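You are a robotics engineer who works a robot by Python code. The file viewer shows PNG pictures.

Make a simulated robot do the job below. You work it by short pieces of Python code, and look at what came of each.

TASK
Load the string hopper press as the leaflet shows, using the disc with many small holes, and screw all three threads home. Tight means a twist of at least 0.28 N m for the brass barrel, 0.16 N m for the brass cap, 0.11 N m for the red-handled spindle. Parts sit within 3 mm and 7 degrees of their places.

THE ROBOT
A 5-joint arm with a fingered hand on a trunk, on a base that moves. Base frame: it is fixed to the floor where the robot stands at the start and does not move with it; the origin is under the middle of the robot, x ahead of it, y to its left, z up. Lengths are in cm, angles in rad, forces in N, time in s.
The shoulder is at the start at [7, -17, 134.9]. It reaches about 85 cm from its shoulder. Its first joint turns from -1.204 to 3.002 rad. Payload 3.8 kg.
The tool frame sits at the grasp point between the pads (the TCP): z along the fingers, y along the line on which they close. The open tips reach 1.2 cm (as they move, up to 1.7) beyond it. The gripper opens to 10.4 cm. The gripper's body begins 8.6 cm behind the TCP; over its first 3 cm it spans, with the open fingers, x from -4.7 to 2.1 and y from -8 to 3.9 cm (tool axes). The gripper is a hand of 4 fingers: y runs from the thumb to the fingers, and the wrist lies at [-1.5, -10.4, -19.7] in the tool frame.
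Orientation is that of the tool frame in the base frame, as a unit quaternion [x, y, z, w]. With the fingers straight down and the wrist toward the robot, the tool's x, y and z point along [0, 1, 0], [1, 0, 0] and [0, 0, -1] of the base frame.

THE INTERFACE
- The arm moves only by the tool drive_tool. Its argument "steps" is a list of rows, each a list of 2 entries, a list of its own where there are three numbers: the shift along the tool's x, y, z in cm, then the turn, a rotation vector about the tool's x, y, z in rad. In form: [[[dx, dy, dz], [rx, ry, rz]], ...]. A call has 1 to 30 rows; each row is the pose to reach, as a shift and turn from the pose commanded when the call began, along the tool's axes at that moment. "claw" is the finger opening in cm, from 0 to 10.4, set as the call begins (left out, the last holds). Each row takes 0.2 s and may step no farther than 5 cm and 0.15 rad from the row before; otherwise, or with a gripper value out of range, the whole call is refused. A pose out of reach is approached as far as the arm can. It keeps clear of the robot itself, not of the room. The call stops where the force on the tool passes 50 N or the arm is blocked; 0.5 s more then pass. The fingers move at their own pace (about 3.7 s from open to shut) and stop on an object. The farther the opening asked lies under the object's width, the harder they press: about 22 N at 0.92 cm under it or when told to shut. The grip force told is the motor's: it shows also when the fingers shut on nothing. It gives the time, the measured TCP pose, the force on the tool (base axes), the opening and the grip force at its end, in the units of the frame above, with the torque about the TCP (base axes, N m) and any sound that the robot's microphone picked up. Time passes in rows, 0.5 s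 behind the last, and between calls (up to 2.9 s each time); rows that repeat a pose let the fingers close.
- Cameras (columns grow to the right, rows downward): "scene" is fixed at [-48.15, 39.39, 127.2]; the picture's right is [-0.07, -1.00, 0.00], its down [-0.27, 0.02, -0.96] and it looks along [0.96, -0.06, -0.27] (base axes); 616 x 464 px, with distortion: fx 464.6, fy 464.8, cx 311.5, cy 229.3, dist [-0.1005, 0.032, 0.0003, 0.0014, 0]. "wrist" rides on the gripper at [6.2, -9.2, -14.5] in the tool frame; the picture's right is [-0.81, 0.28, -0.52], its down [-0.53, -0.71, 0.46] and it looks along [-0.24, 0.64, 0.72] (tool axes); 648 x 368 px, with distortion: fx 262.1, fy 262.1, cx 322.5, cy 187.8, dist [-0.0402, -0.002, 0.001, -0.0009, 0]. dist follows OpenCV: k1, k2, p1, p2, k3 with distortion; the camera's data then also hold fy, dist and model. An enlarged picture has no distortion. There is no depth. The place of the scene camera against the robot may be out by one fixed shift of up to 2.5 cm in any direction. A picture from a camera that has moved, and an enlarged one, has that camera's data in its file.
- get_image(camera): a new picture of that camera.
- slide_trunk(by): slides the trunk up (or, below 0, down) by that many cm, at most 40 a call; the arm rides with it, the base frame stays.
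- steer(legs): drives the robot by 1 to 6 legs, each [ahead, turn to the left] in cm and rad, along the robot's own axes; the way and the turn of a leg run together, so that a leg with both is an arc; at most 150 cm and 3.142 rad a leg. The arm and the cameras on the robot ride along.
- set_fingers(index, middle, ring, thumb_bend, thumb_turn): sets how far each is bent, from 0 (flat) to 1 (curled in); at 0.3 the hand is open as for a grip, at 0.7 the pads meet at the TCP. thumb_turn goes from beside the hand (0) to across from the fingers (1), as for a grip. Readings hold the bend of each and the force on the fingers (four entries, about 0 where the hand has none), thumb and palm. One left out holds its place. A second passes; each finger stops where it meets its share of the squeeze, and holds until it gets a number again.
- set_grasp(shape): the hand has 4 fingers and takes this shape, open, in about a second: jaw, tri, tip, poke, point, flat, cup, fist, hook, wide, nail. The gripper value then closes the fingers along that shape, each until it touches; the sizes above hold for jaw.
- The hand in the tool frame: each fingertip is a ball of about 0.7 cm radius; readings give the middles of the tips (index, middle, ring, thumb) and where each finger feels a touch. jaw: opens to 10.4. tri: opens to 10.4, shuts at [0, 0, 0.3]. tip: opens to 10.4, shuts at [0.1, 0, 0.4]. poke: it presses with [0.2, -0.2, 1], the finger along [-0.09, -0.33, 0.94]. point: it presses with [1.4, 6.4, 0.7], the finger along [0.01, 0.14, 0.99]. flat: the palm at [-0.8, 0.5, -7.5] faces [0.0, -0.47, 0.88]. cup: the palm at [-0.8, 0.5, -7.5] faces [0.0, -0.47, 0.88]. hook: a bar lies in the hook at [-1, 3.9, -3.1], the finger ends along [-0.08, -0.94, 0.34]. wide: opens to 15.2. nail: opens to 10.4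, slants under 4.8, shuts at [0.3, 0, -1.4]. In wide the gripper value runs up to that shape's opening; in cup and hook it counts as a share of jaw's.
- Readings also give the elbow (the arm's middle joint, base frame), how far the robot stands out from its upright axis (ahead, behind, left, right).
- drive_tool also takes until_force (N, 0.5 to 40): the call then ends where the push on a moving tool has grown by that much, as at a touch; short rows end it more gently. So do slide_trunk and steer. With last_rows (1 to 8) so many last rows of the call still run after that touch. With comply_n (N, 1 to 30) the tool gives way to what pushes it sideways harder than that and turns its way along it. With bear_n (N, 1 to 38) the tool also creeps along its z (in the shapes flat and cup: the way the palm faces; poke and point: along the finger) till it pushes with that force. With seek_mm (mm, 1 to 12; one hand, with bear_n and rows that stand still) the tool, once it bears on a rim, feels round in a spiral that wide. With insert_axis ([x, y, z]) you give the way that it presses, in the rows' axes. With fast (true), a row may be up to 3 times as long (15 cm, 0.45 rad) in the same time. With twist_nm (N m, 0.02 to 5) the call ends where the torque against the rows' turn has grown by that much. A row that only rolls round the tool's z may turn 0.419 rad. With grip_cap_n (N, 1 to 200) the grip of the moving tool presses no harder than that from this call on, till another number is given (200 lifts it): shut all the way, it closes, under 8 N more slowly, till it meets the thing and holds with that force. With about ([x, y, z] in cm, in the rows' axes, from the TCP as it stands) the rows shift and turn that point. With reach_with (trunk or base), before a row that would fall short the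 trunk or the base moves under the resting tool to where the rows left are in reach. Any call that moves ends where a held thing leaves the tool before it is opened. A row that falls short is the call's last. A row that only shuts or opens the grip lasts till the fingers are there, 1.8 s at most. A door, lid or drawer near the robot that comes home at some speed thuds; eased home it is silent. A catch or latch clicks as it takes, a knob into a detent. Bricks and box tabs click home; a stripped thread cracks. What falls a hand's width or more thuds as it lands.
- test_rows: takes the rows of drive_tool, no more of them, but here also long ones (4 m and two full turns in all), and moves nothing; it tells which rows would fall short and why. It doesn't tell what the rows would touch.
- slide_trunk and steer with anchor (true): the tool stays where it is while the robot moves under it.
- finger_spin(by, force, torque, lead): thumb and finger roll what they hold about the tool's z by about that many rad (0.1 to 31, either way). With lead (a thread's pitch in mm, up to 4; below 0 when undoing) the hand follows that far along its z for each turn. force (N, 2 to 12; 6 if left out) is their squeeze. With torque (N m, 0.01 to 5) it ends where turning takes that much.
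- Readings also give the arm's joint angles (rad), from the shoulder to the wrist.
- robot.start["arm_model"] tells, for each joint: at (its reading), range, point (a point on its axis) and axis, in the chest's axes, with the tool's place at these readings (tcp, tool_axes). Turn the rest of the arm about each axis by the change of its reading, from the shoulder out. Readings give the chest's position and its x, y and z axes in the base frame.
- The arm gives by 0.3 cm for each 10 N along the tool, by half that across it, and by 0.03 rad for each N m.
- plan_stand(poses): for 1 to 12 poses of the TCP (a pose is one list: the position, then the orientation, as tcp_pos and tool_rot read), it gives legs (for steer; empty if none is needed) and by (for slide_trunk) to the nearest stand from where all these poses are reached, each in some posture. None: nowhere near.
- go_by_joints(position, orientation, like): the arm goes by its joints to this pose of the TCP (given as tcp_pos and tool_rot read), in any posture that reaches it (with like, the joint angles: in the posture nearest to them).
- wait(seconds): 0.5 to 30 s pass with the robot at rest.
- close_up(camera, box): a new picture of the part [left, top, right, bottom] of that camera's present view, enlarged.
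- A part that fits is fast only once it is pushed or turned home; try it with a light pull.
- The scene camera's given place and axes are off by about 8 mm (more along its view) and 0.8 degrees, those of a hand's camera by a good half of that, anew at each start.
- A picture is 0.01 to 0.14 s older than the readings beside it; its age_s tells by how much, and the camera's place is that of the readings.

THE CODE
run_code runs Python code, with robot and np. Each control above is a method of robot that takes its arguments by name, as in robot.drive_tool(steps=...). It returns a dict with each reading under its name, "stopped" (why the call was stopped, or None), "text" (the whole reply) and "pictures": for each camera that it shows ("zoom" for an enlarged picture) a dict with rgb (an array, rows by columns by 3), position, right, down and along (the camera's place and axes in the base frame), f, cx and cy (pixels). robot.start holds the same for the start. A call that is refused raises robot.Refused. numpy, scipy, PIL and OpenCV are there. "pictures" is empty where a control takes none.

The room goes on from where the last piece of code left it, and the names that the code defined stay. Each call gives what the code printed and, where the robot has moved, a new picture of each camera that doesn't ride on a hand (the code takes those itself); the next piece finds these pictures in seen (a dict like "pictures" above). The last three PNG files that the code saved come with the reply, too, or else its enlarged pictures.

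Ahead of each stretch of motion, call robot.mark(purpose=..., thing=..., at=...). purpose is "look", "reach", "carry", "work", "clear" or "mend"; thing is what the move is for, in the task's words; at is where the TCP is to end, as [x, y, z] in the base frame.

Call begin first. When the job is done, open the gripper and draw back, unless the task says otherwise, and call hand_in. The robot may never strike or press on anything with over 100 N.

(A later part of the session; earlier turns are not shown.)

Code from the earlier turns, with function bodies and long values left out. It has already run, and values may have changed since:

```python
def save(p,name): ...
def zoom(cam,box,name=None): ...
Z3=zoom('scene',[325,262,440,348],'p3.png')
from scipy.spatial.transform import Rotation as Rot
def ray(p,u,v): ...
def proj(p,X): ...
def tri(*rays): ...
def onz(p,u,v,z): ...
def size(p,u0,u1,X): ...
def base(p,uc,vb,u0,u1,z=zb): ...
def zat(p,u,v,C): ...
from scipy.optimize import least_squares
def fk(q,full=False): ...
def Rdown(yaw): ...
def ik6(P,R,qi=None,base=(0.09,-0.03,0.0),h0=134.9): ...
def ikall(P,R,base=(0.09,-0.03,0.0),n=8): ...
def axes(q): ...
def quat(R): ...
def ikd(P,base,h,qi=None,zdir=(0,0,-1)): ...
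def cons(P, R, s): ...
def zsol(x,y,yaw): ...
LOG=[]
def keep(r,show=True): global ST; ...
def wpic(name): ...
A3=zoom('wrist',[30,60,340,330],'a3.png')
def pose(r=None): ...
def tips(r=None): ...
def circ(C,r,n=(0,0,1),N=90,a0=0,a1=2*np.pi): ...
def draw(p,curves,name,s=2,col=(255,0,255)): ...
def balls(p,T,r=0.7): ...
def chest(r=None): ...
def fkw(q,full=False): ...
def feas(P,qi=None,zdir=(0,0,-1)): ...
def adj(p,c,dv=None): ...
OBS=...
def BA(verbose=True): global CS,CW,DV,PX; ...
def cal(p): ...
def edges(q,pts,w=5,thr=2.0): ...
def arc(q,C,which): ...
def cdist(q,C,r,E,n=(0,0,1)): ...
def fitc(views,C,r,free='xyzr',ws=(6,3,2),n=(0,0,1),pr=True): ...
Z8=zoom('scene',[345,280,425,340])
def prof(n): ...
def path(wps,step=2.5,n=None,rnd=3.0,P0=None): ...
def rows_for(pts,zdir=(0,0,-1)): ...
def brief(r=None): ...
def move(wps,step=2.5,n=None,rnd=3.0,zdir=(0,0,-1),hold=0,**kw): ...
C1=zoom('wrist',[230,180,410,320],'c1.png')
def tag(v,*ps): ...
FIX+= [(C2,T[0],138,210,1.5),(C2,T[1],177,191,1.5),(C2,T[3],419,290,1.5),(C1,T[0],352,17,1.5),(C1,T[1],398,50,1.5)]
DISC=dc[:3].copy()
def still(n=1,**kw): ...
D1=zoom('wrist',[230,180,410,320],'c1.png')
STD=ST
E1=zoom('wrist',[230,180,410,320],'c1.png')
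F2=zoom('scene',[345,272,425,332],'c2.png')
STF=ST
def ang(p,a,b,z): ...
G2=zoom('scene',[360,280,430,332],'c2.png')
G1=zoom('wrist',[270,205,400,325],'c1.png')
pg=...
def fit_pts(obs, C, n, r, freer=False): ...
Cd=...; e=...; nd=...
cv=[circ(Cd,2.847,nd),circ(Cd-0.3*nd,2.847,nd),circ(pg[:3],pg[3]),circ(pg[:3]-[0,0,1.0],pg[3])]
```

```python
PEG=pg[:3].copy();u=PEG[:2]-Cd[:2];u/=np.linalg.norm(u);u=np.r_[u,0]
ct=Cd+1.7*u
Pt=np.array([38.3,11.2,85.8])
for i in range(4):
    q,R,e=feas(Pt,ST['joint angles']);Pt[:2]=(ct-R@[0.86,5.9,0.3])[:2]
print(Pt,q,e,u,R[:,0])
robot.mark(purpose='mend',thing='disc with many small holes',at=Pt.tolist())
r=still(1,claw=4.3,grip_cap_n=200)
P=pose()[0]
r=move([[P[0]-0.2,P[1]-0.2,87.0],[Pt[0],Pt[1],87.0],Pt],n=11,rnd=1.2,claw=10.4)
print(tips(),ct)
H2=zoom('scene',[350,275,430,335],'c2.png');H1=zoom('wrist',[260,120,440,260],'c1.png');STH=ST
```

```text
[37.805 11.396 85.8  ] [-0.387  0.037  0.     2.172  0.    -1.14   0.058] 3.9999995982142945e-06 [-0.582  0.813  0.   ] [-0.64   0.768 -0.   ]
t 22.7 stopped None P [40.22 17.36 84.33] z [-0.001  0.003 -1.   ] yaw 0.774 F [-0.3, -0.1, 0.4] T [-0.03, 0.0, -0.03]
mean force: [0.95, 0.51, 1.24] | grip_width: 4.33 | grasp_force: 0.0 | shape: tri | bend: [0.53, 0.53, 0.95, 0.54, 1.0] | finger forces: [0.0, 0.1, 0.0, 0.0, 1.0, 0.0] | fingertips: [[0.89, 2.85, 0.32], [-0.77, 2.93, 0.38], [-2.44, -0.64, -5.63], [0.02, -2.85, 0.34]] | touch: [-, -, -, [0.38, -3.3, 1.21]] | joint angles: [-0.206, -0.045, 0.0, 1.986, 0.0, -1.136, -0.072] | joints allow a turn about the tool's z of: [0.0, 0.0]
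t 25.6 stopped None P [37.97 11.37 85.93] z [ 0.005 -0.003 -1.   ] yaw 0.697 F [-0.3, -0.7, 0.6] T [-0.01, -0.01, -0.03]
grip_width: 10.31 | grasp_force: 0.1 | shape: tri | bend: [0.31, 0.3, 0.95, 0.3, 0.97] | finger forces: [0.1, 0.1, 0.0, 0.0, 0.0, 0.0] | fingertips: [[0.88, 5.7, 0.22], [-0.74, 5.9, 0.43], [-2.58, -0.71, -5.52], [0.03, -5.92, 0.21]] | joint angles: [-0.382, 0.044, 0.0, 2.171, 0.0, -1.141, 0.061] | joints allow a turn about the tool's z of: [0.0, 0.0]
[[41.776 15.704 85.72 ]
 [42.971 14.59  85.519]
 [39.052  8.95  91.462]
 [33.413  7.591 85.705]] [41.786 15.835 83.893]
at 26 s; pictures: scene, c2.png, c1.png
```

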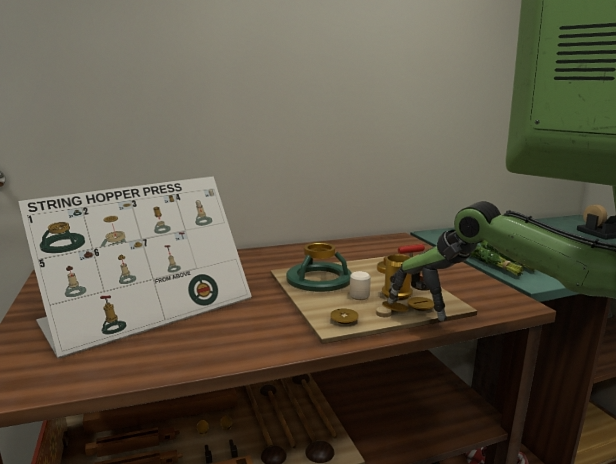

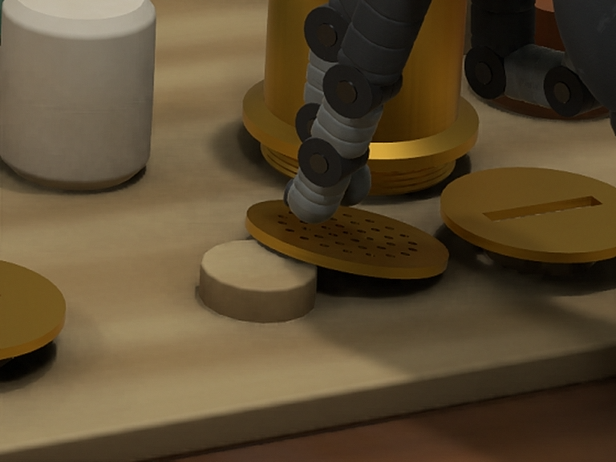

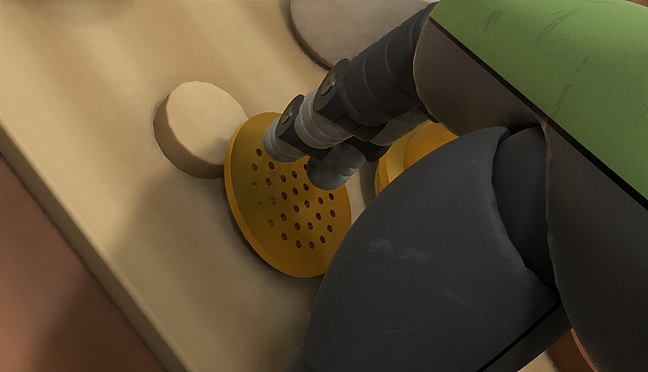

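```python
L=[r for r in LOG if 'joint angles' in r]
CH=np.mean([r['chest position'] for r in L],0);TH=np.mean([np.arctan2(r['chest axes'][0][1],r['chest axes'][0][0]) for r in L])
print(CH,np.std([r['chest position'] for r in L],0),TH,np.std([np.arctan2(r['chest axes'][0][1],r['chest axes'][0][0]) for r in L]))
def chest(r=None): return CH,Rot.from_rotvec([0,0,TH]).as_matrix(),TH
for r in L:
    P,R=pose(r);P2,R2=fkw(r['joint angles']);print(r['clock'],P,P2-P,Rot.from_matrix(R2@R.T).as_rotvec())
tag('H',H1)
Cd2,nd2,e=fit_pts([(H2,[(246,213),(262,201),(280,199),(365,210),(400,222),(430,238),(447,255),(430,267),(395,267),(350,262),(300,247),(262,229)],0),
 (H1,[(231,165),(236,138),(250,119),(265,113),(238,198),(255,232),(280,261),(305,273),(322,273),(351,210),(348,196)],0)],Cd,nd,2.847);print(Cd2,nd2,e)
pg=fitc([(H1,(1.6,4.6)),(H2,(-1.4,0.6))],PEG,1.57,ws=(5,3,2))
draw(cal(Z8),[circ(pg[:3],pg[3]),circ(pg[:3]-[0,0,1.0],pg[3])],'f1.png',s=1.5)
```

```text
[  0.097  -0.017 134.94 ] [0.012 0.019 0.   ] 0.7271579227024517 0.00019511148370426613
2.5 [ 47.15   8.62 102.84] [ 0.021 -0.018  0.028] [-0.001 -0.002 -0.003]
8.1 [ 41.34  18.3  100.02] [ 0.129 -0.     0.01 ] [ 0.002  0.    -0.   ]
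9.0 [ 41.31  18.28 100.  ] [0.159 0.02  0.03 ] [0.    0.001 0.001]
11.2 [40.95 17.83 85.64] [ 0.132 -0.012  0.021] [-0.001 -0.    -0.   ]
12.1 [40.88 17.95 84.85] [ 0.039  0.119 -0.016] [-0.002  0.001 -0.   ]
13.8 [40.87 17.95 84.85] [ 0.049  0.119 -0.016] [-0.002  0.001 -0.   ]
15.0 [41.12 18.28 90.51] [ 0.059 -0.059  0.006] [ 0.003 -0.001 -0.001]
18.4 [40.37 17.42 84.46] [ 0.107 -0.022 -0.003] [-0.  0. -0.]
20.7 [40.37 17.46 84.47] [ 0.112 -0.012  0.009] [-0.001 -0.001  0.001]
21.2 [40.41 17.55 84.42] [ 0.072 -0.102  0.059] [-0.001 -0.001  0.001]
22.7 [40.22 17.36 84.33] [ 0.157 -0.004  0.059] [-0.003 -0.     0.001]
25.6 [37.97 11.37 85.93] [ 0.127 -0.014 -0.03 ] [ 0.001  0.    -0.002]
[42.751 14.557 83.984] [ 0.13  -0.169  0.977] 0.9295457137752081
fit [40.534 17.457 84.155  1.646] med 0.3 [50, 70]
at 26 s; pictures: f1.png
```

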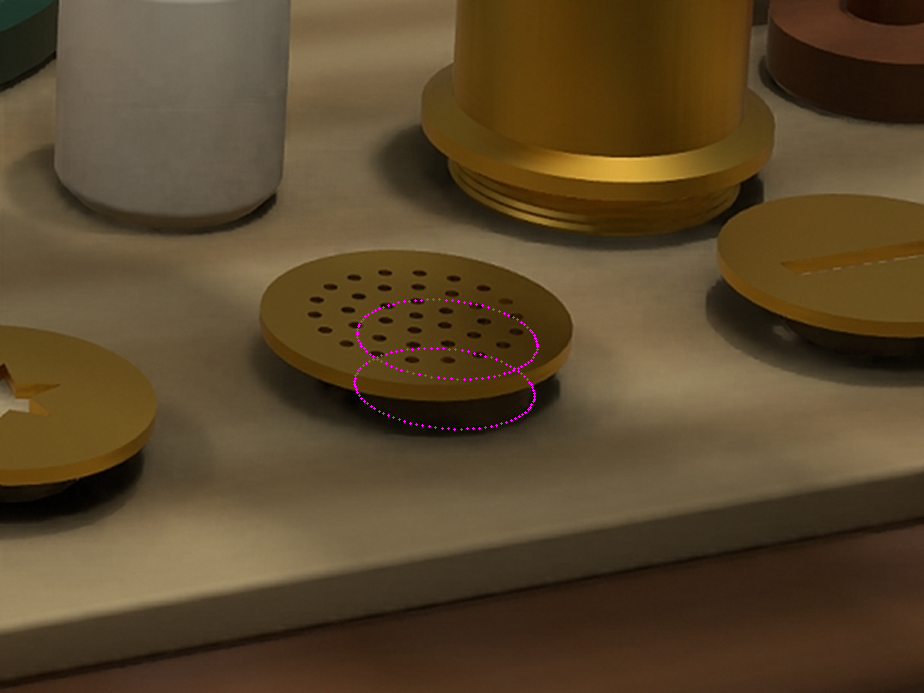

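```python
PEG=np.array([40.56,17.46,84.2]);u=PEG[:2]-Cd2[:2];print(np.linalg.norm(u));u=np.r_[u/np.linalg.norm(u),0]
P=pose()[0];PD0=P.copy()
rows,_=rows_for([P]*4+[P+u*s for s in (0.25,0.5,0.8,1.1,1.4)])
r=keep(robot.drive_tool(steps=rows,bear_n=3),False);brief();print(tips())
H2=zoom('scene',[350,275,430,335],'c2.png');H3=zoom('wrist',[260,120,440,260],'c1.png')
```

```text
3.637289439285104
t 27.9 stopped None P [37.35 12.34 85.42] z [ 0.005  0.006 -1.   ] yaw 0.723 F [1.6, -2.2, 4.8] T [0.14, -0.24, -0.1]
grip_width: 10.37 | grasp_force: 0.1 | shape: tri | bend: [0.29, 0.3, 0.95, 0.3, 0.97] | finger forces: [2.0, 3.0, 0.0, 0.1, 0.0, 0.0] | fingertips: [[0.85, 5.98, 0.11], [-0.98, 5.97, 0.29], [-2.58, -0.71, -5.52], [0.03, -5.92, 0.21]] | touch: [[0.94, 6.08, 0.74], [-0.51, 6.25, 1.16], -, -] | joint angles: [-0.379, 0.002, 0.0, 2.15, 0.0, -1.119, 0.005] | joints allow a turn about the tool's z of: [0.0, 0.0]
[[41.271 16.935 85.36 ]
 [42.476 15.558 85.177]
 [38.497  9.9   90.93 ]
 [32.893  8.446 85.162]]
at 28 s; pictures: scene, c2.png, c1.png
```

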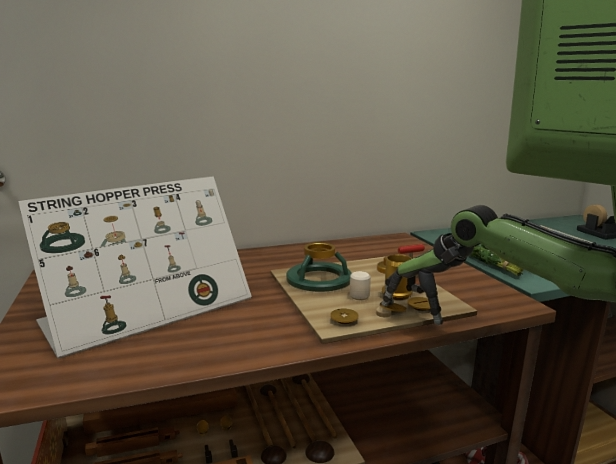

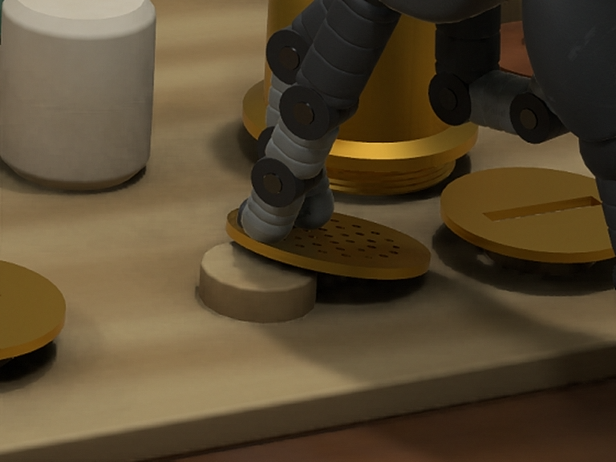

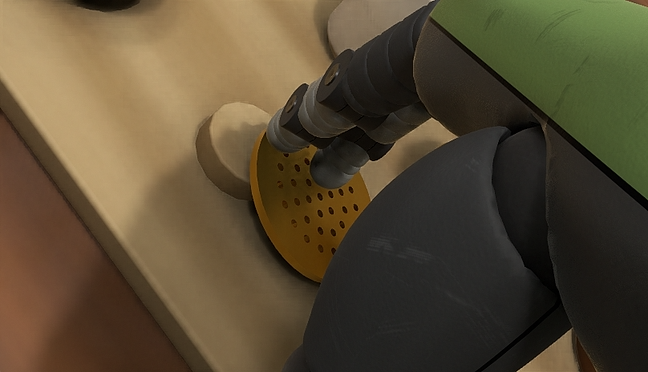

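```python
def fit_disc(views,C,n,r=2.847,ws=(6,4,2.5),th=0.3):
    x=np.r_[C,n[0]/n[2],n[1]/n[2]];qs=[(cal(p),w,o) for p,w,o in views]
    N=lambda x:np.array([x[3],x[4],1.])/np.linalg.norm([x[3],x[4],1.])
    for w in ws:
        Es=[edges(q,circ(x[:3]+o*N(x),r,N(x),50,*arc(q,x[:3],wh)),w) for q,wh,o in qs]
        f=lambda z:np.concatenate([cdist(q,z[:3]+o*N(z),r,E,N(z)) for (q,_,o),E in zip(qs,Es) if len(E)])
        s=least_squares(f,x,loss='cauchy',f_scale=0.7);x=s.x
    print('disc',x[:3],N(x),'tilt',np.degrees(np.arccos(N(x)[2])).round(1),np.median(np.abs(s.fun)).round(2))
    return x[:3],N(x)
Cd3,nd3,e=fit_pts([(H2,[(226,219),(238,209),(338,212),(380,222),(410,236),(430,254),(420,265),(385,268),(340,263),(295,253),(240,232)],0),
 (H3,[(257,165),(260,143),(266,132),(263,200),(280,236),(303,266),(320,279),(369,198),(361,178)],0)],Cd2+0.5*u,nd2,2.847);print(Cd3,nd3,e,np.degrees(np.arccos(nd3[2])))
print(tips()-Cd3)
cv=[circ(Cd3,2.847,nd3),circ(Cd3-0.3*nd3,2.847,nd3)]
H4=zoom('scene',[368,290,412,323])
draw(cal(H4),cv+balls(cal(H4),tips(),0.68),'f1.png')
```

```text
[42.353 15.104 84.089] [ 0.154 -0.143  0.978] 0.7436512669984012 12.135784851443562
[[-1.081  1.831  1.271]
 [ 0.123  0.454  1.088]
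 [-3.856 -5.203  6.841]
 [-9.46  -6.657  1.073]]
at 28 s; pictures: f1.png
```

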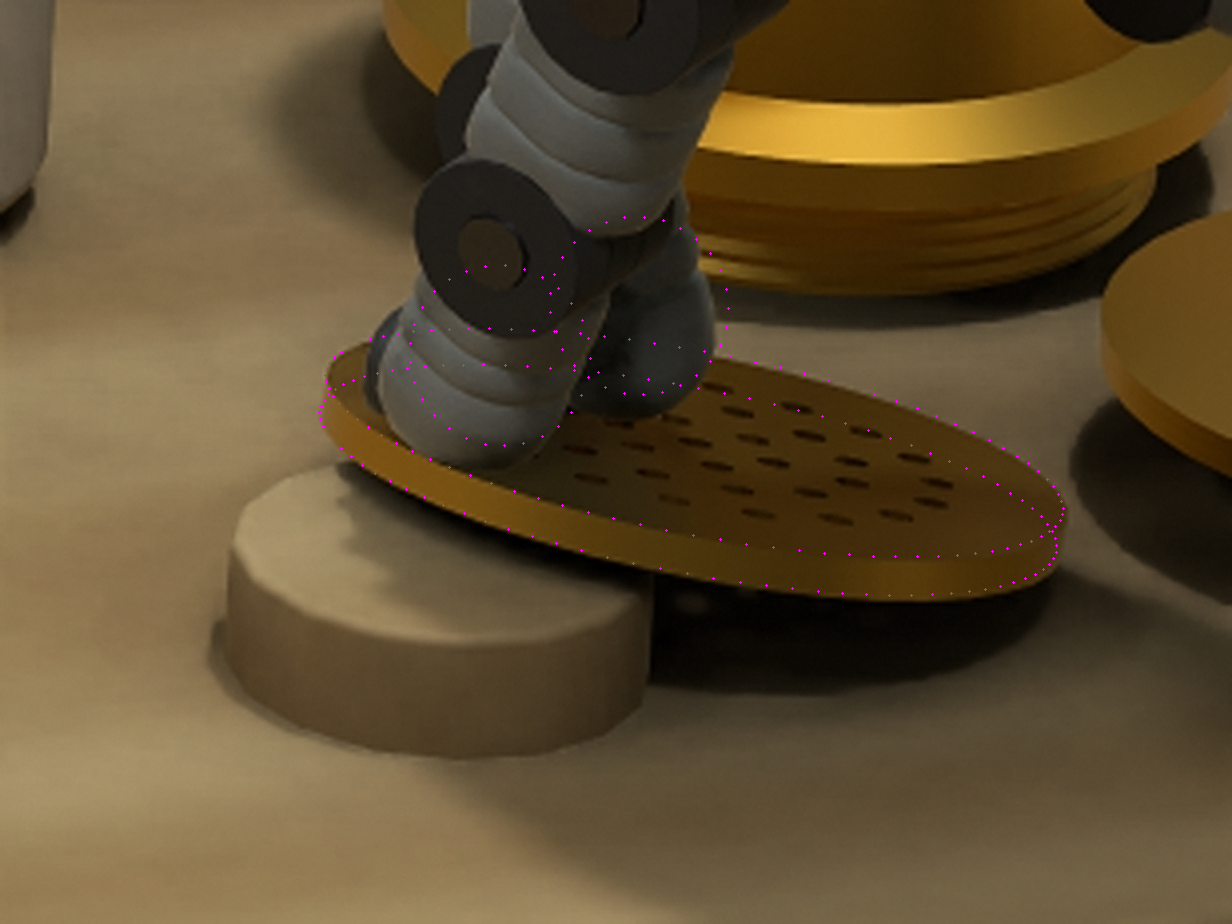

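```python
P=pose()[0];T_0=tips()
rows,_=rows_for([P+u*s for s in (0.2,0.5,0.8,1.1)])
r=keep(robot.drive_tool(steps=rows,bear_n=3),False);brief();print(tips()-T_0)
H2=zoom('scene',[350,275,430,335],'c2.png');H3=zoom('wrist',[260,120,440,260],'c1.png')
```

```text
t 28.9 stopped None P [37.18 12.64 85.54] z [ 0.009  0.009 -1.   ] yaw 0.73 F [2.2, -2.0, 4.2] T [0.17, -0.2, -0.15]
grip_width: 10.28 | grasp_force: 0.1 | shape: tri | bend: [0.31, 0.3, 0.95, 0.3, 0.97] | finger forces: [0.9, 4.0, 0.0, 0.0, 0.0, 0.0] | fingertips: [[0.84, 5.74, 0.33], [-0.94, 5.99, 0.38], [-2.58, -0.71, -5.52], [0.03, -5.92, 0.21]] | touch: [[1.04, 5.77, 0.87], [-0.46, 6.24, 1.04], -, -] | joint angles: [-0.377, -0.007, 0.0, 2.154, 0.0, -1.121, -0.01] | out of reach, approached as far as the arm can: row 2 (row 2: the arm would meet the robot's body; short by 0.2 cm and 0.0 rad) | joints allow a turn about the tool's z of: [0.0, 0.0]
[[-0.373  0.162 -0.076]
 [-0.203  0.381  0.057]
 [-0.172  0.293  0.117]
 [-0.141  0.269  0.094]]
at 29 s; pictures: scene, c2.png, c1.png
```

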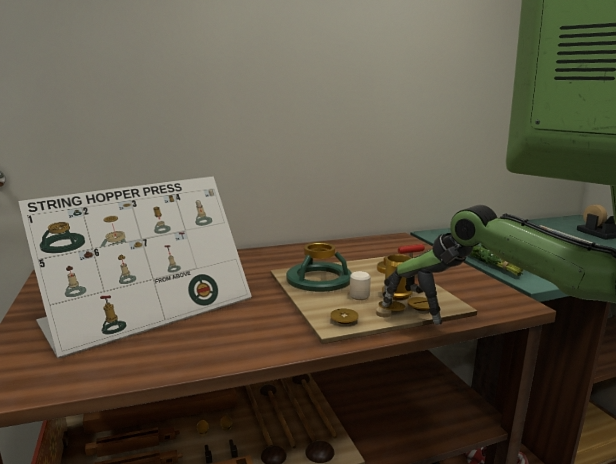

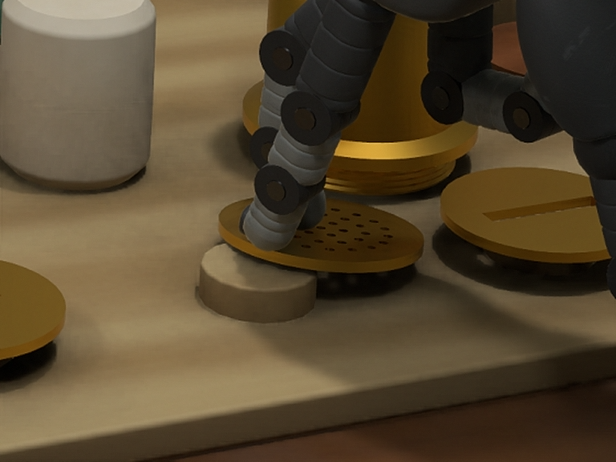

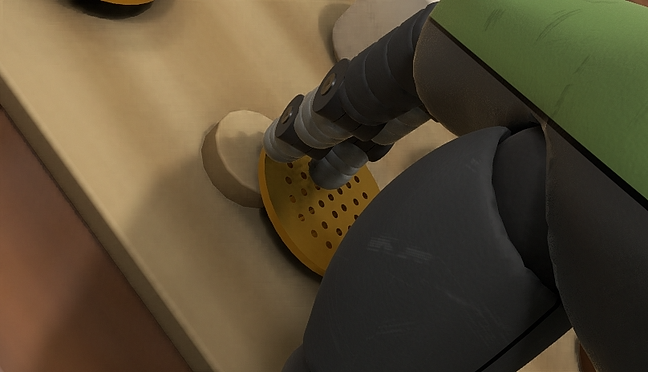

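```python
Cd3,nd3,e=fit_pts([(H2,[(219,217),(228,205),(245,198),(335,196),(375,205),(408,220),(423,238),(412,252),(375,261),(330,259),(295,254),(232,233)],0),
 (H3,[(265,165),(268,195),(283,227),(305,253),(325,268),(379,189),(367,168)],0)],Cd3,nd3,2.847);print(Cd3,nd3,e,np.degrees(np.arccos(nd3[2])))
print(tips()-Cd3,tips()-PEG)
cv=[circ(Cd3,2.847,nd3),circ(Cd3-0.3*nd3,2.847,nd3)];print(cv[1][:,2].min())
H4=zoom('scene',[368,290,412,323]);H5=zoom('wrist',[290,140,398,210])
draw(cal(H4),cv+balls(cal(H4),tips(),0.68),'f1.png');draw(cal(H5),cv+balls(cal(H5),tips(),0.68),'f2.png')
```

```text
[42.31  15.312 84.378] [ 0.111 -0.059  0.992] 0.6432028771622849 7.23157771767653
[[-1.412  1.785  0.905]
 [-0.037  0.626  0.856]
 [-3.985 -5.119  6.669]
 [-9.558 -6.597  0.878]] [[ 0.338 -0.362  1.083]
 [ 1.712 -1.521  1.034]
 [-2.235 -7.267  6.847]
 [-7.808 -8.744  1.056]]
83.72203505113183
at 29 s; pictures: f1.png, f2.png
```

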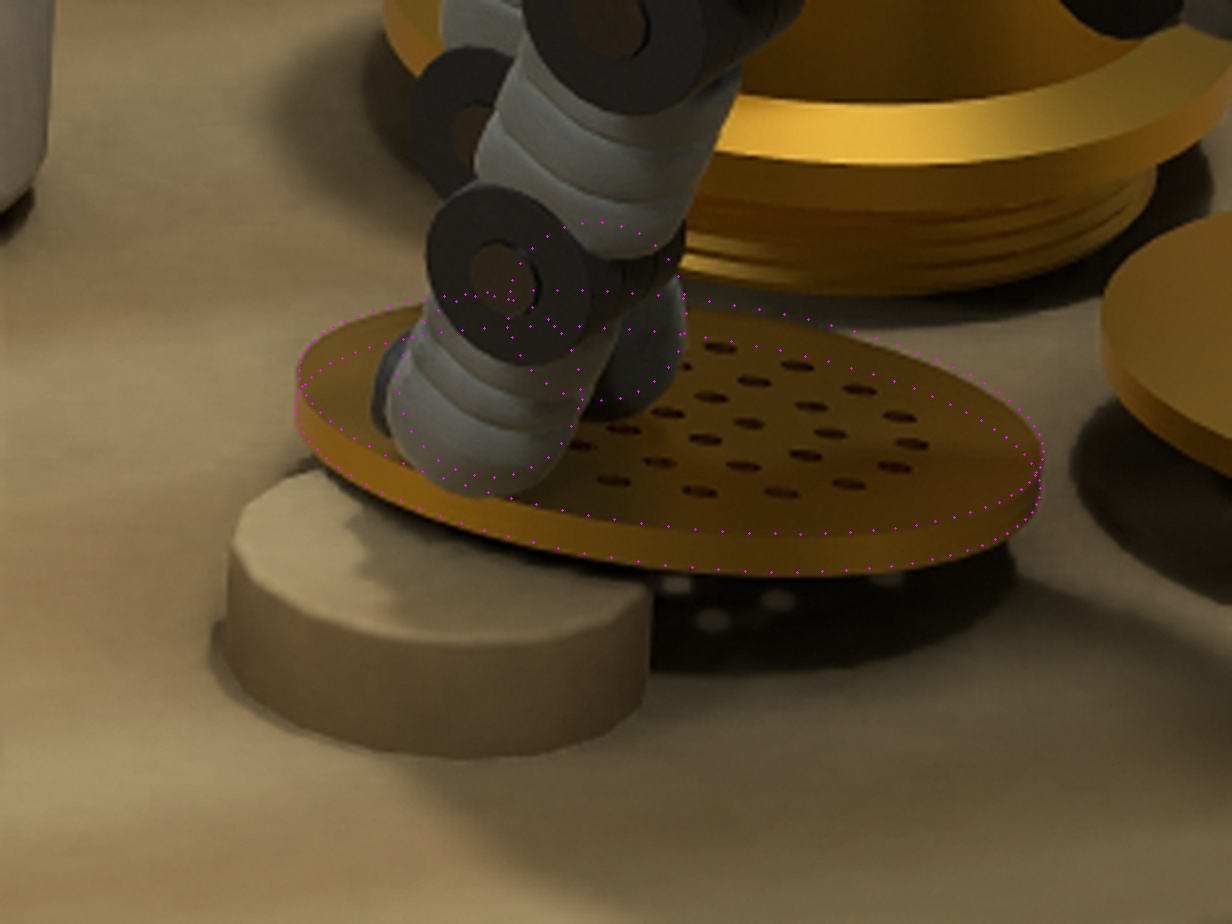

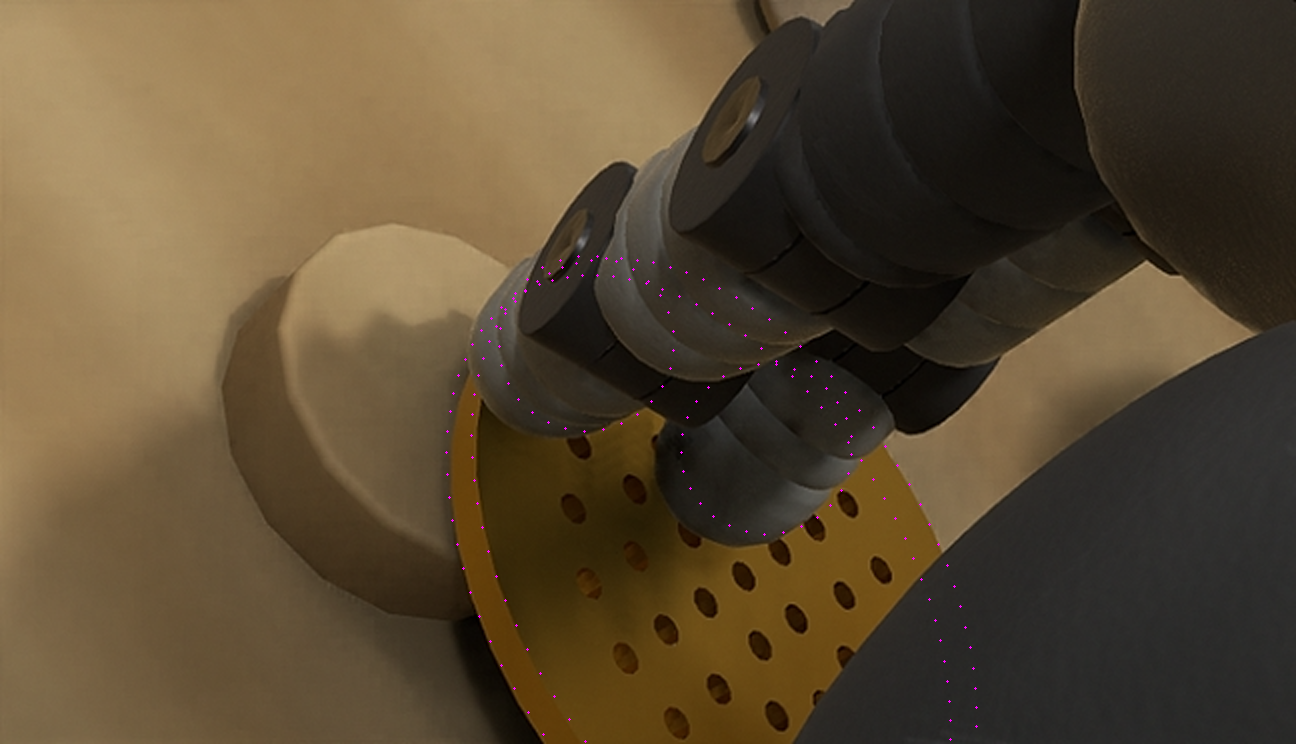

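```python
for i in range(2):
    r=keep(robot.wait(seconds=0.5),False);brief()
```

```text
t 29.6 stopped None P [37.17 12.67 85.56] z [ 0.005  0.006 -1.   ] yaw 0.735 F [1.7, -0.4, 4.4] T [0.19, -0.23, -0.09]
mean force: [1.5, -1.09, 4.51] | grip_width: 10.25 | grasp_force: 0.0 | shape: tri | bend: [0.31, 0.3, 0.95, 0.3, 0.97] | finger forces: [0.8, 3.9, 0.0, 0.0, 0.0, 0.1] | fingertips: [[0.93, 5.76, 0.32], [-0.83, 5.89, 0.44], [-2.58, -0.71, -5.52], [0.03, -5.92, 0.21]] | touch: [[0.97, 5.84, 0.92], [-0.45, 6.2, 1.18], -, -] | joint angles: [-0.377, -0.009, 0.0, 2.154, 0.0, -1.121, -0.012]
t 30.5 stopped None P [37.09 12.78 85.51] z [ 0.005  0.006 -1.   ] yaw 0.735 F [1.3, -0.7, 3.8] T [0.16, -0.2, -0.07]
mean force: [1.16, -0.61, 5.1] | grip_width: 10.28 | grasp_force: 0.2 | shape: tri | bend: [0.31, 0.3, 0.95, 0.3, 0.97] | finger forces: [0.5, 4.2, 0.0, 0.0, 0.0, 0.1] | fingertips: [[0.79, 5.63, 0.38], [-0.81, 5.85, 0.45], [-2.58, -0.71, -5.52], [0.03, -5.92, 0.21]] | touch: [[0.89, 5.64, 1.09], [-0.28, 6.16, 1.02], -, -] | joint angles: [-0.377, -0.01, 0.0, 2.154, 0.0, -1.121, -0.012]
at 31 s; pictures: scene
```

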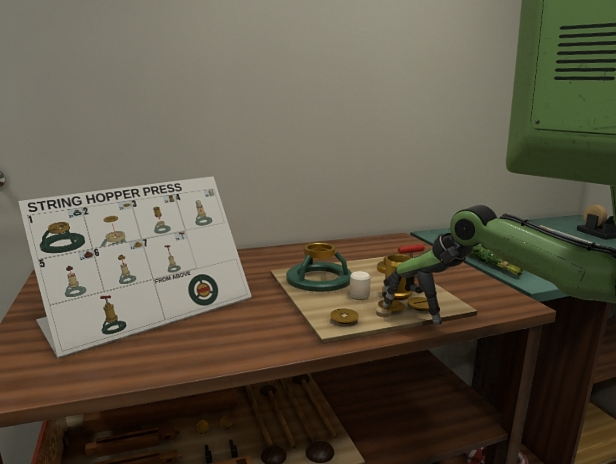

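```python
H2=zoom('scene',[350,275,430,335],'c0.png');H3=zoom('wrist',[260,120,440,260])
Cd3,nd3=fit_disc([(H2,(0.3,2.8),0),(H2,(-1.3,1.3),-0.3),(H3,(-0.9,0.5),0)],Cd3,nd3)
Tm=tips()[1];want=(PEG-Cd3)[:2];print(want,tips()-Cd3)
A=np.array([[np.cos(TH),-Tm[1]],[np.sin(TH),Tm[0]]]);leg=np.linalg.solve(A,want);print(leg)
draw(cal(H2),[circ(Cd3,2.847,nd3)],'c0.png',s=1.5)
```

```text
disc [42.585 15.389 84.273] [ 0.058 -0.037  0.998] tilt 4.0 0.34
[-2.025  2.071] [[-1.845  1.754  0.904]
 [-0.609  0.714  0.833]
 [-4.32  -5.035  6.747]
 [-9.906 -6.554  0.979]]
[-1.228  0.069]
at 31 s; pictures: c0.png
```

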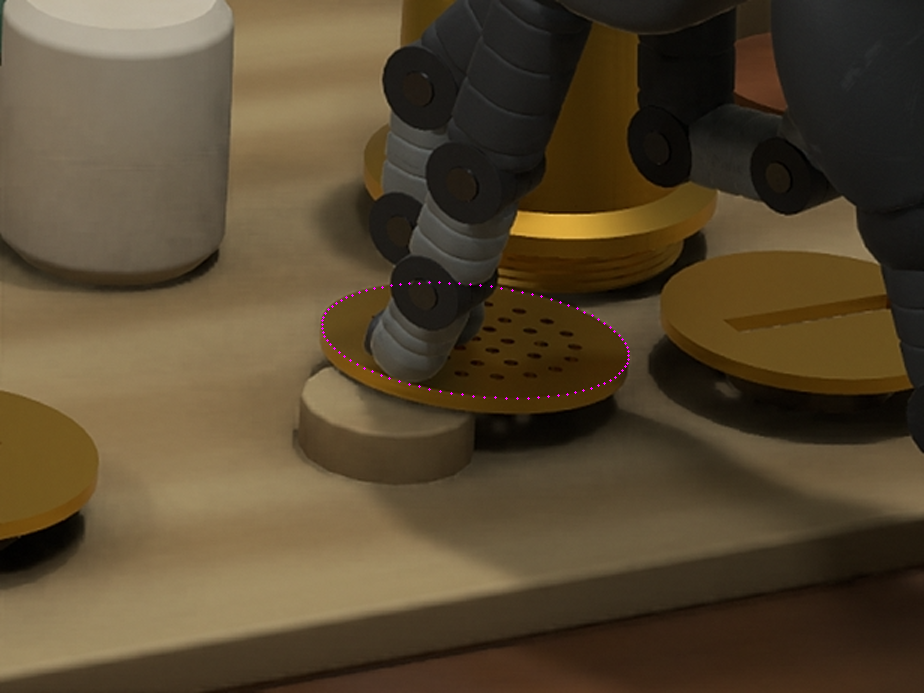

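```python
robot.mark(purpose='mend',thing='disc with many small holes',at=[35.3,14.5,85.5])
T_0=tips()
r=keep(robot.steer(legs=[[-1.2,0.068]]));print(tips()-T_0,tips()-PEG)
def setchest(n0):
    global CH,TH
    L=[r for r in LOG[n0:] if 'chest position' in r]
    CH=np.mean([r['chest position'] for r in L],0);TH=np.mean([np.arctan2(r['chest axes'][0][1],r['chest axes'][0][0]) for r in L])
N0=len(LOG)-1;setchest(N0)
H2=zoom('scene',[345,275,425,335],'c2.png');H3=zoom('wrist',[260,120,440,260],'c1.png')
```

```text
clock: 31.9
tcp_pos: [35.03, 14.27, 85.41]
tool_rot: [0.375, 0.927, 0.0, -0.001]
contact_force: [-1.3, 0.0, 3.0]
torque: [0.11, -0.16, 0.01]
grip_width: 10.11
grasp_force: 0.1
shape: tri
bend: [0.31, 0.3, 0.95, 0.3, 0.97]
finger forces: [0.0, 3.1, 0.0, 0.0, 0.1, 0.0]
fingertips: [[0.9, 5.86, 0.16], [-0.86, 5.78, 0.44], [-2.58, -0.71, -5.52], [0.03, -5.92, 0.21]]
touch: [-, [-1.14, 6.07, 1.24], -, -]
joint angles: [-0.379, -0.014, 0.0, 2.15, 0.0, -1.124, -0.017]
elbow: [9.13, -14.35, 102.12]
trunk travel left (down, up): [-80.2, 13.8]
robot x, y, heading: [-1.02, -0.72, 0.792]
stands out: [43.6, 27.2, 30.9, 30.9]
chest position: [-0.9, -1.02, 134.95]
chest axes: [[0.7024, 0.7118, 0.0008], [-0.7118, 0.7024, -0.0002], [-0.0007, -0.0004, 1.0]]
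[[-2.282  1.965  0.07 ]
 [-2.31   1.723 -0.142]
 [-1.864  1.608 -0.095]
 [-1.786  1.201 -0.047]] [[-2.103  1.648  1.047]
 [-0.894  0.367  0.764]
 [-4.159 -5.498  6.726]
 [-9.668 -7.424  1.004]]
at 32 s; pictures: scene, c2.png, c1.png
```

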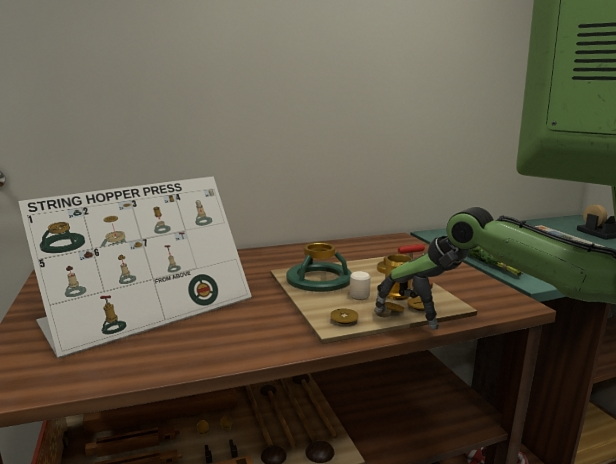

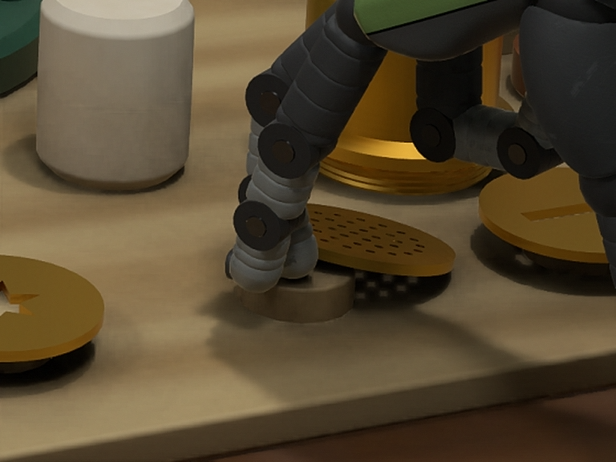

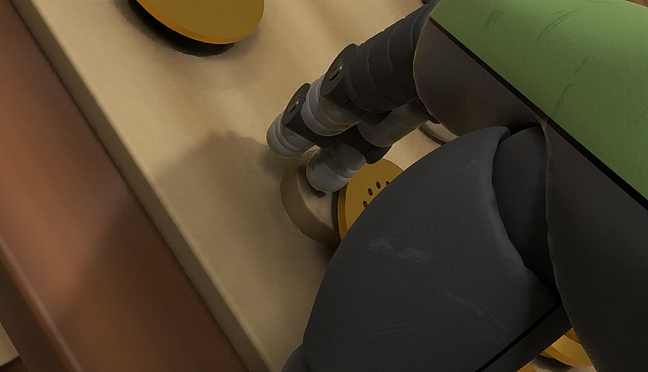

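```python
Cd3,nd3,e=fit_pts([(H2,[(310,204),(345,206),(385,215),(420,229),(445,243),(454,254),(440,263),(405,265),(365,260),(322,249)],0),
 (H3,[(346,205),(349,184),(368,165),(385,159),(400,165),(347,228)],0)],[42.2,15.7,84.1],[0.18,-0.18,1],2.847);print(Cd3,nd3,e,np.degrees(np.arccos(nd3[2])))
print(circ(Cd3-0.3*nd3,2.847,nd3)[:,2].min())
def tcp_for(X,off,zdir=(0,0,-1)):
    P=np.array(X,float)-pose()[1]@off
    for i in range(5):
        q,R,e=feas(P,ST['joint angles'],zdir);P=np.array(X)-R@off
    return P,q
u=PEG[:2]-Cd3[:2];dist=np.linalg.norm(u);u=np.r_[u/dist,0]
MID=np.array([-0.87,5.88,0.4])
m0=Cd3-3.85*u;m0[2]=85.7
Pt,q=tcp_for(m0,MID);print(dist,m0,Pt,q)
print(tcp_for(m0+3*u,MID))
SL=fitc([(H2,'far')],onz(cal(Z3),511,217,84.4),2.847,'xy');print(np.linalg.norm((SL[:3]-m0)[:2]))
P=pose()[0]
robot.mark(purpose='mend',thing='disc with many small holes',at=Pt.tolist())
r=move([[P[0],P[1],87],[Pt[0],Pt[1],87],Pt],n=7,rnd=1.0)
r=keep(robot.set_fingers(index=0.12),False);brief();print(tips())
H2=zoom('scene',[350,275,430,335],'c2.png');H3=zoom('wrist',[260,120,440,260],'c1.png')
```

```text
[42.434 15.455 84.128] [ 0.156 -0.17   0.973] 0.9270371417740895 13.353323770039665
83.17902104619883
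2.744479235286317 [45.063 12.642 85.7  ] [39.768  9.942 86.1  ] [-0.373  0.194  0.     2.161  0.    -1.158  0.303]
(array([37.942, 11.735, 86.1  ]), array([-0.369,  0.109,  0.   ,  2.167,  0.   , -1.157,  0.17 ]))
fit [42.734  8.978 84.4    2.847] med 0.85 [18]
4.341136838286489
t 32.5 stopped None P [35.17 14.31 85.63] z [-0.002  0.001 -1.   ] yaw 0.802 F [0.2, 0.1, 0.2] T [-0.01, 0.01, 0.0]
grip_width: 10.11 | grasp_force: 0.0 | shape: tri | bend: [0.31, 0.29, 0.95, 0.3, 0.97] | finger forces: [0.1, 0.1, 0.0, 0.0, 0.1, 0.0] | fingertips: [[0.9, 5.86, 0.16], [-0.88, 5.99, 0.45], [-2.58, -0.71, -5.52], [0.03, -5.92, 0.21]] | joint angles: [-0.379, -0.014, 0.0, 2.161, 0.0, -1.134, -0.017] | out of reach, approached as far as the arm can: row 1 (row 1: the arm would meet the robot's body; short by 0.5 cm and 0.0 rad) | joints allow a turn about the tool's z of: [0.0, 0.0]
t 33.6 stopped None P [35.18 14.33 85.65] z [-0.002  0.001 -1.   ] yaw 0.802 F [-0.2, 0.0, -0.3] T [0.0, -0.02, -0.02]
mean force: [-0.23, -0.13, 0.16] | grip_width: 12.62 | grasp_force: 0.1 | shape: fingers | bend: [0.13, 0.3, 0.95, 0.3, 0.97] | finger forces: [0.0, 0.1, 0.1, 0.0, 0.0, 0.0] | fingertips: [[0.93, 8.14, -0.81], [-0.92, 5.94, 0.43], [-2.58, -0.71, -5.52], [0.03, -5.92, 0.21]] | joint angles: [-0.377, -0.014, 0.0, 2.161, 0.0, -1.136, -0.017]
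[[40.173 20.827 86.456]
 [39.97  17.96  85.214]
 [36.551 12.022 91.166]
 [31.042 10.096 85.444]]
at 34 s; pictures: scene, c2.png, c1.png
```

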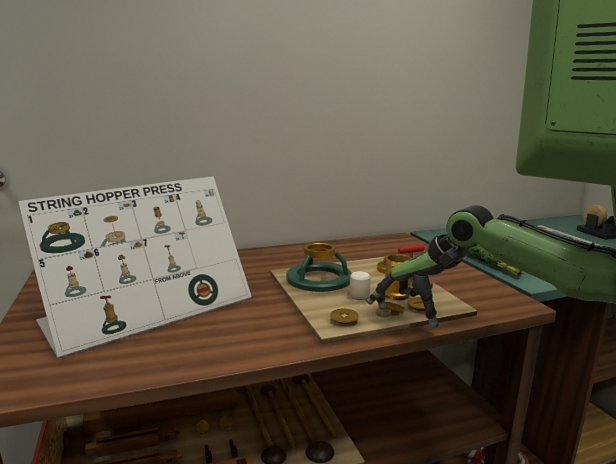

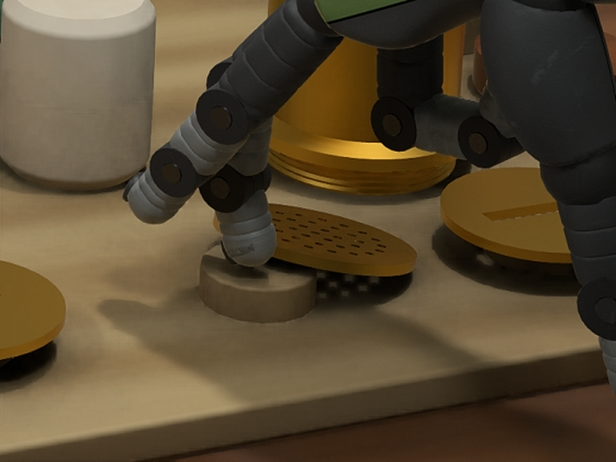

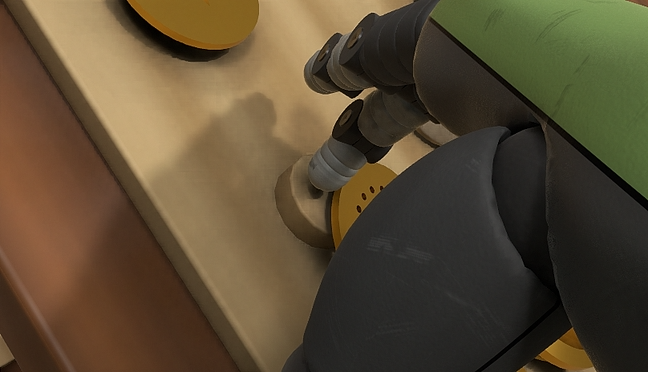

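```python
def move(wps,step=2.5,n=None,rnd=3.0,zdir=(0,0,-1),hold=0,ok=False,**kw):
    rows,qs=rows_for(path(wps,step,n,rnd),zdir);rows+=[rows[-1]]*hold
    t=robot.test_rows(steps=rows)['text']
    if not t.startswith('every row'): print(t);raise RuntimeError('short')
    r=keep(robot.drive_tool(steps=rows,**kw),False);brief()
    if not ok and (r['stopped'] or 'out of reach' in r['text']): raise RuntimeError('stopped')
    return r
P=pose()[0]
r=move([[P[0]+0.5,P[1]-0.4,87.1],[Pt[0],Pt[1],87.1],Pt],n=7,rnd=0.8)
print(tips())
H2=zoom('scene',[350,275,430,335],'c2.png');H3=zoom('wrist',[240,110,420,250],'c1.png');STH=ST
```

```text
t 35.4 stopped None P [39.92  9.87 86.03] z [ 0.005  0.002 -1.   ] yaw 0.618 F [-1.2, 0.1, 0.6] T [0.03, -0.04, -0.01]
grip_width: 12.86 | grasp_force: 0.1 | shape: fingers | bend: [0.11, 0.3, 0.95, 0.3, 0.97] | finger forces: [0.0, 0.1, 0.0, 0.0, 0.0, 0.1] | fingertips: [[0.87, 8.28, -1.11], [-0.92, 5.94, 0.43], [-2.58, -0.71, -5.52], [0.03, -5.92, 0.21]] | joint angles: [-0.382, 0.201, 0.0, 2.162, 0.0, -1.147, 0.309] | joints allow a turn about the tool's z of: [0.0, 0.0]
[[46.161 15.372 87.183]
 [45.298 12.56  85.634]
 [40.805  7.346 91.551]
 [35.077  6.467 85.788]]
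at 35 s; pictures: scene, c2.png, c1.png
```

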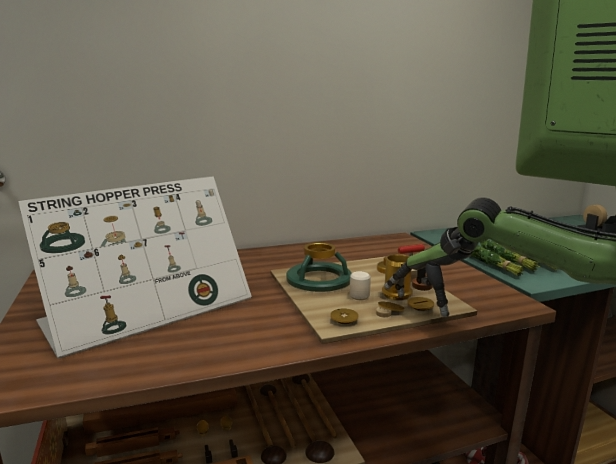

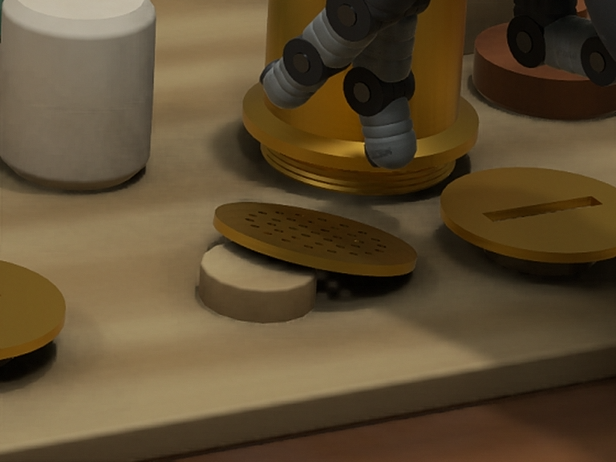

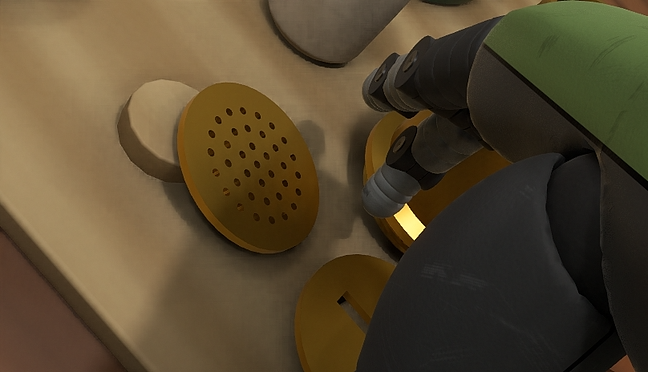

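```python
import inspect
def BA(verbose=False):
    global CW,CS,PX,DV
    names=list(OBS);views=sorted({o[0]['view'] for n in names for o in OBS[n]}-{'s'})
    def un(x):
        return x[:6],x[6:12],{v:x[12+6*i:18+6*i] for i,v in enumerate(views)},dict(zip(names,x[12+6*len(views):-1].reshape(-1,3)))
    def f(x,pr=False):
        cw,cs,dv,X=un(x);res=[cw[:3]/0.006,cw[3:]/0.35,cs[:3]/0.01,cs[3:]/1.3,[x[-1]/0.1]]
        for v in views: res+=[dv[v][:3]/0.0015,dv[v][3:]/0.05]
        for n in names:
            for p,u,v in OBS[n]:
                q=adj(p,cs) if p['cam']=='s' else adj(p,cw,dv[p['view']])
                e=proj(q,X[n])[0]-[u,v];res.append(e/1.0)
                if pr: print(n,p['view'],e)
        for p,T,u,v,sg in FIX:
            e=proj(adj(p,cs if p['cam']=='s' else cw),T-[0,0,x[-1]])[0]-[u,v];sg=max(sg,0.1*p['f']/np.linalg.norm(T-p['position']));res.append(e/sg)
            if pr: print('tip',p['view'],e)
        zs=np.array([X[k][2] for k in ('cFR','cBR','cFL','cBL')]);res.append((zs-zs.mean())/0.03);res.append([(zs.mean()-83.17)/0.05,(X['disc'][2]-84.48)/0.04])
        return np.concatenate(res)
    x0=np.r_[np.zeros(12+6*len(views)),np.concatenate([tri(*[ray(*o) for o in OBS[n]])[0] for n in names]),0]
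    s=least_squares(f,x0,loss='soft_l1',x_scale='jac');CW,CS,DV,PX=un(s.x)
    sd=un(np.sqrt(np.diag(np.linalg.inv(s.jac.T@s.jac))))
    if verbose: f(s.x,True)
    print('CW',CW,sd[0]);print('CS',CS,sd[1],s.x[-1])
    for n in names: print(n,PX[n],sd[3][n])
tag('H3',H3);tag('s',H2);OBS['disc3']=[(H3,256.5,167.5),(H2,317,233.5)]
BA()
Cd3,nd3=fit_disc([(H2,(1.4,4.9),0),(H2,(-1.3,1.3),-0.3),(H3,(1.6,4.7),0),(H3,(-1.2,1.2),-0.3)],PX['disc3'],nd3)
pg=fitc([(H3,(1.6,4.6)),(H2,(-1.4,0.6))],PEG,1.62,ws=(6,3,2))
SL=fitc([(H2,'far'),(A3,'all'),(Z3,'all')],SL[:3],2.847,'xyz')
draw(cal(H3),[circ(Cd3,2.847,nd3),circ(pg[:3],pg[3]),circ(SL[:3],2.847)]+balls(cal(H3),tips(),0.68),'f1.png')
```

```text
CW [ 0.002 -0.002 -0.008 -0.293  0.249  0.038] [0.003 0.003 0.002 0.1   0.082 0.099]
CS [-0.005  0.009 -0.004 -0.19  -0.452  1.53 ] [0.003 0.004 0.002 0.398 0.294 0.292] -0.05707459290933787
knob [54.262  4.884 86.225] [0.157 0.089 0.083]
hole [59.635  6.554 86.163] [0.178 0.103 0.098]
cFR [40.614 -3.23  83.109] [0.136 0.091 0.068]
cBR [77.214  6.766 83.113] [0.256 0.155 0.07 ]
cFL [31.087 31.456 83.098] [0.137 0.075 0.066]
cBL [67.711 41.381 83.106] [0.254 0.158 0.07 ]
lf1 [52.382 46.563 83.189] [0.203 0.136 0.1  ]
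lf2 [55.851 49.115 90.665] [0.207 0.145 0.097]
disc [40.921 17.947 84.503] [0.115 0.049 0.044]
dough [49.656 21.037 88.627] [0.133 0.067 0.079]
ring [60.657 29.185 91.652] [0.169 0.101 0.084]
barrel [49.64  12.341 92.274] [0.124 0.063 0.077]
disc3 [42.45  15.362 84.189] [0.157 0.055 0.093]
disc [42.473 15.437 84.221] [ 0.163 -0.181  0.97 ] tilt 14.1 0.25
fit [40.574 17.472 84.207  1.575] med 0.26 [45, 70]
fit [42.941  8.788 84.251  2.847] med 0.27 [4, 70, 38]
at 35 s; pictures: f1.png
```

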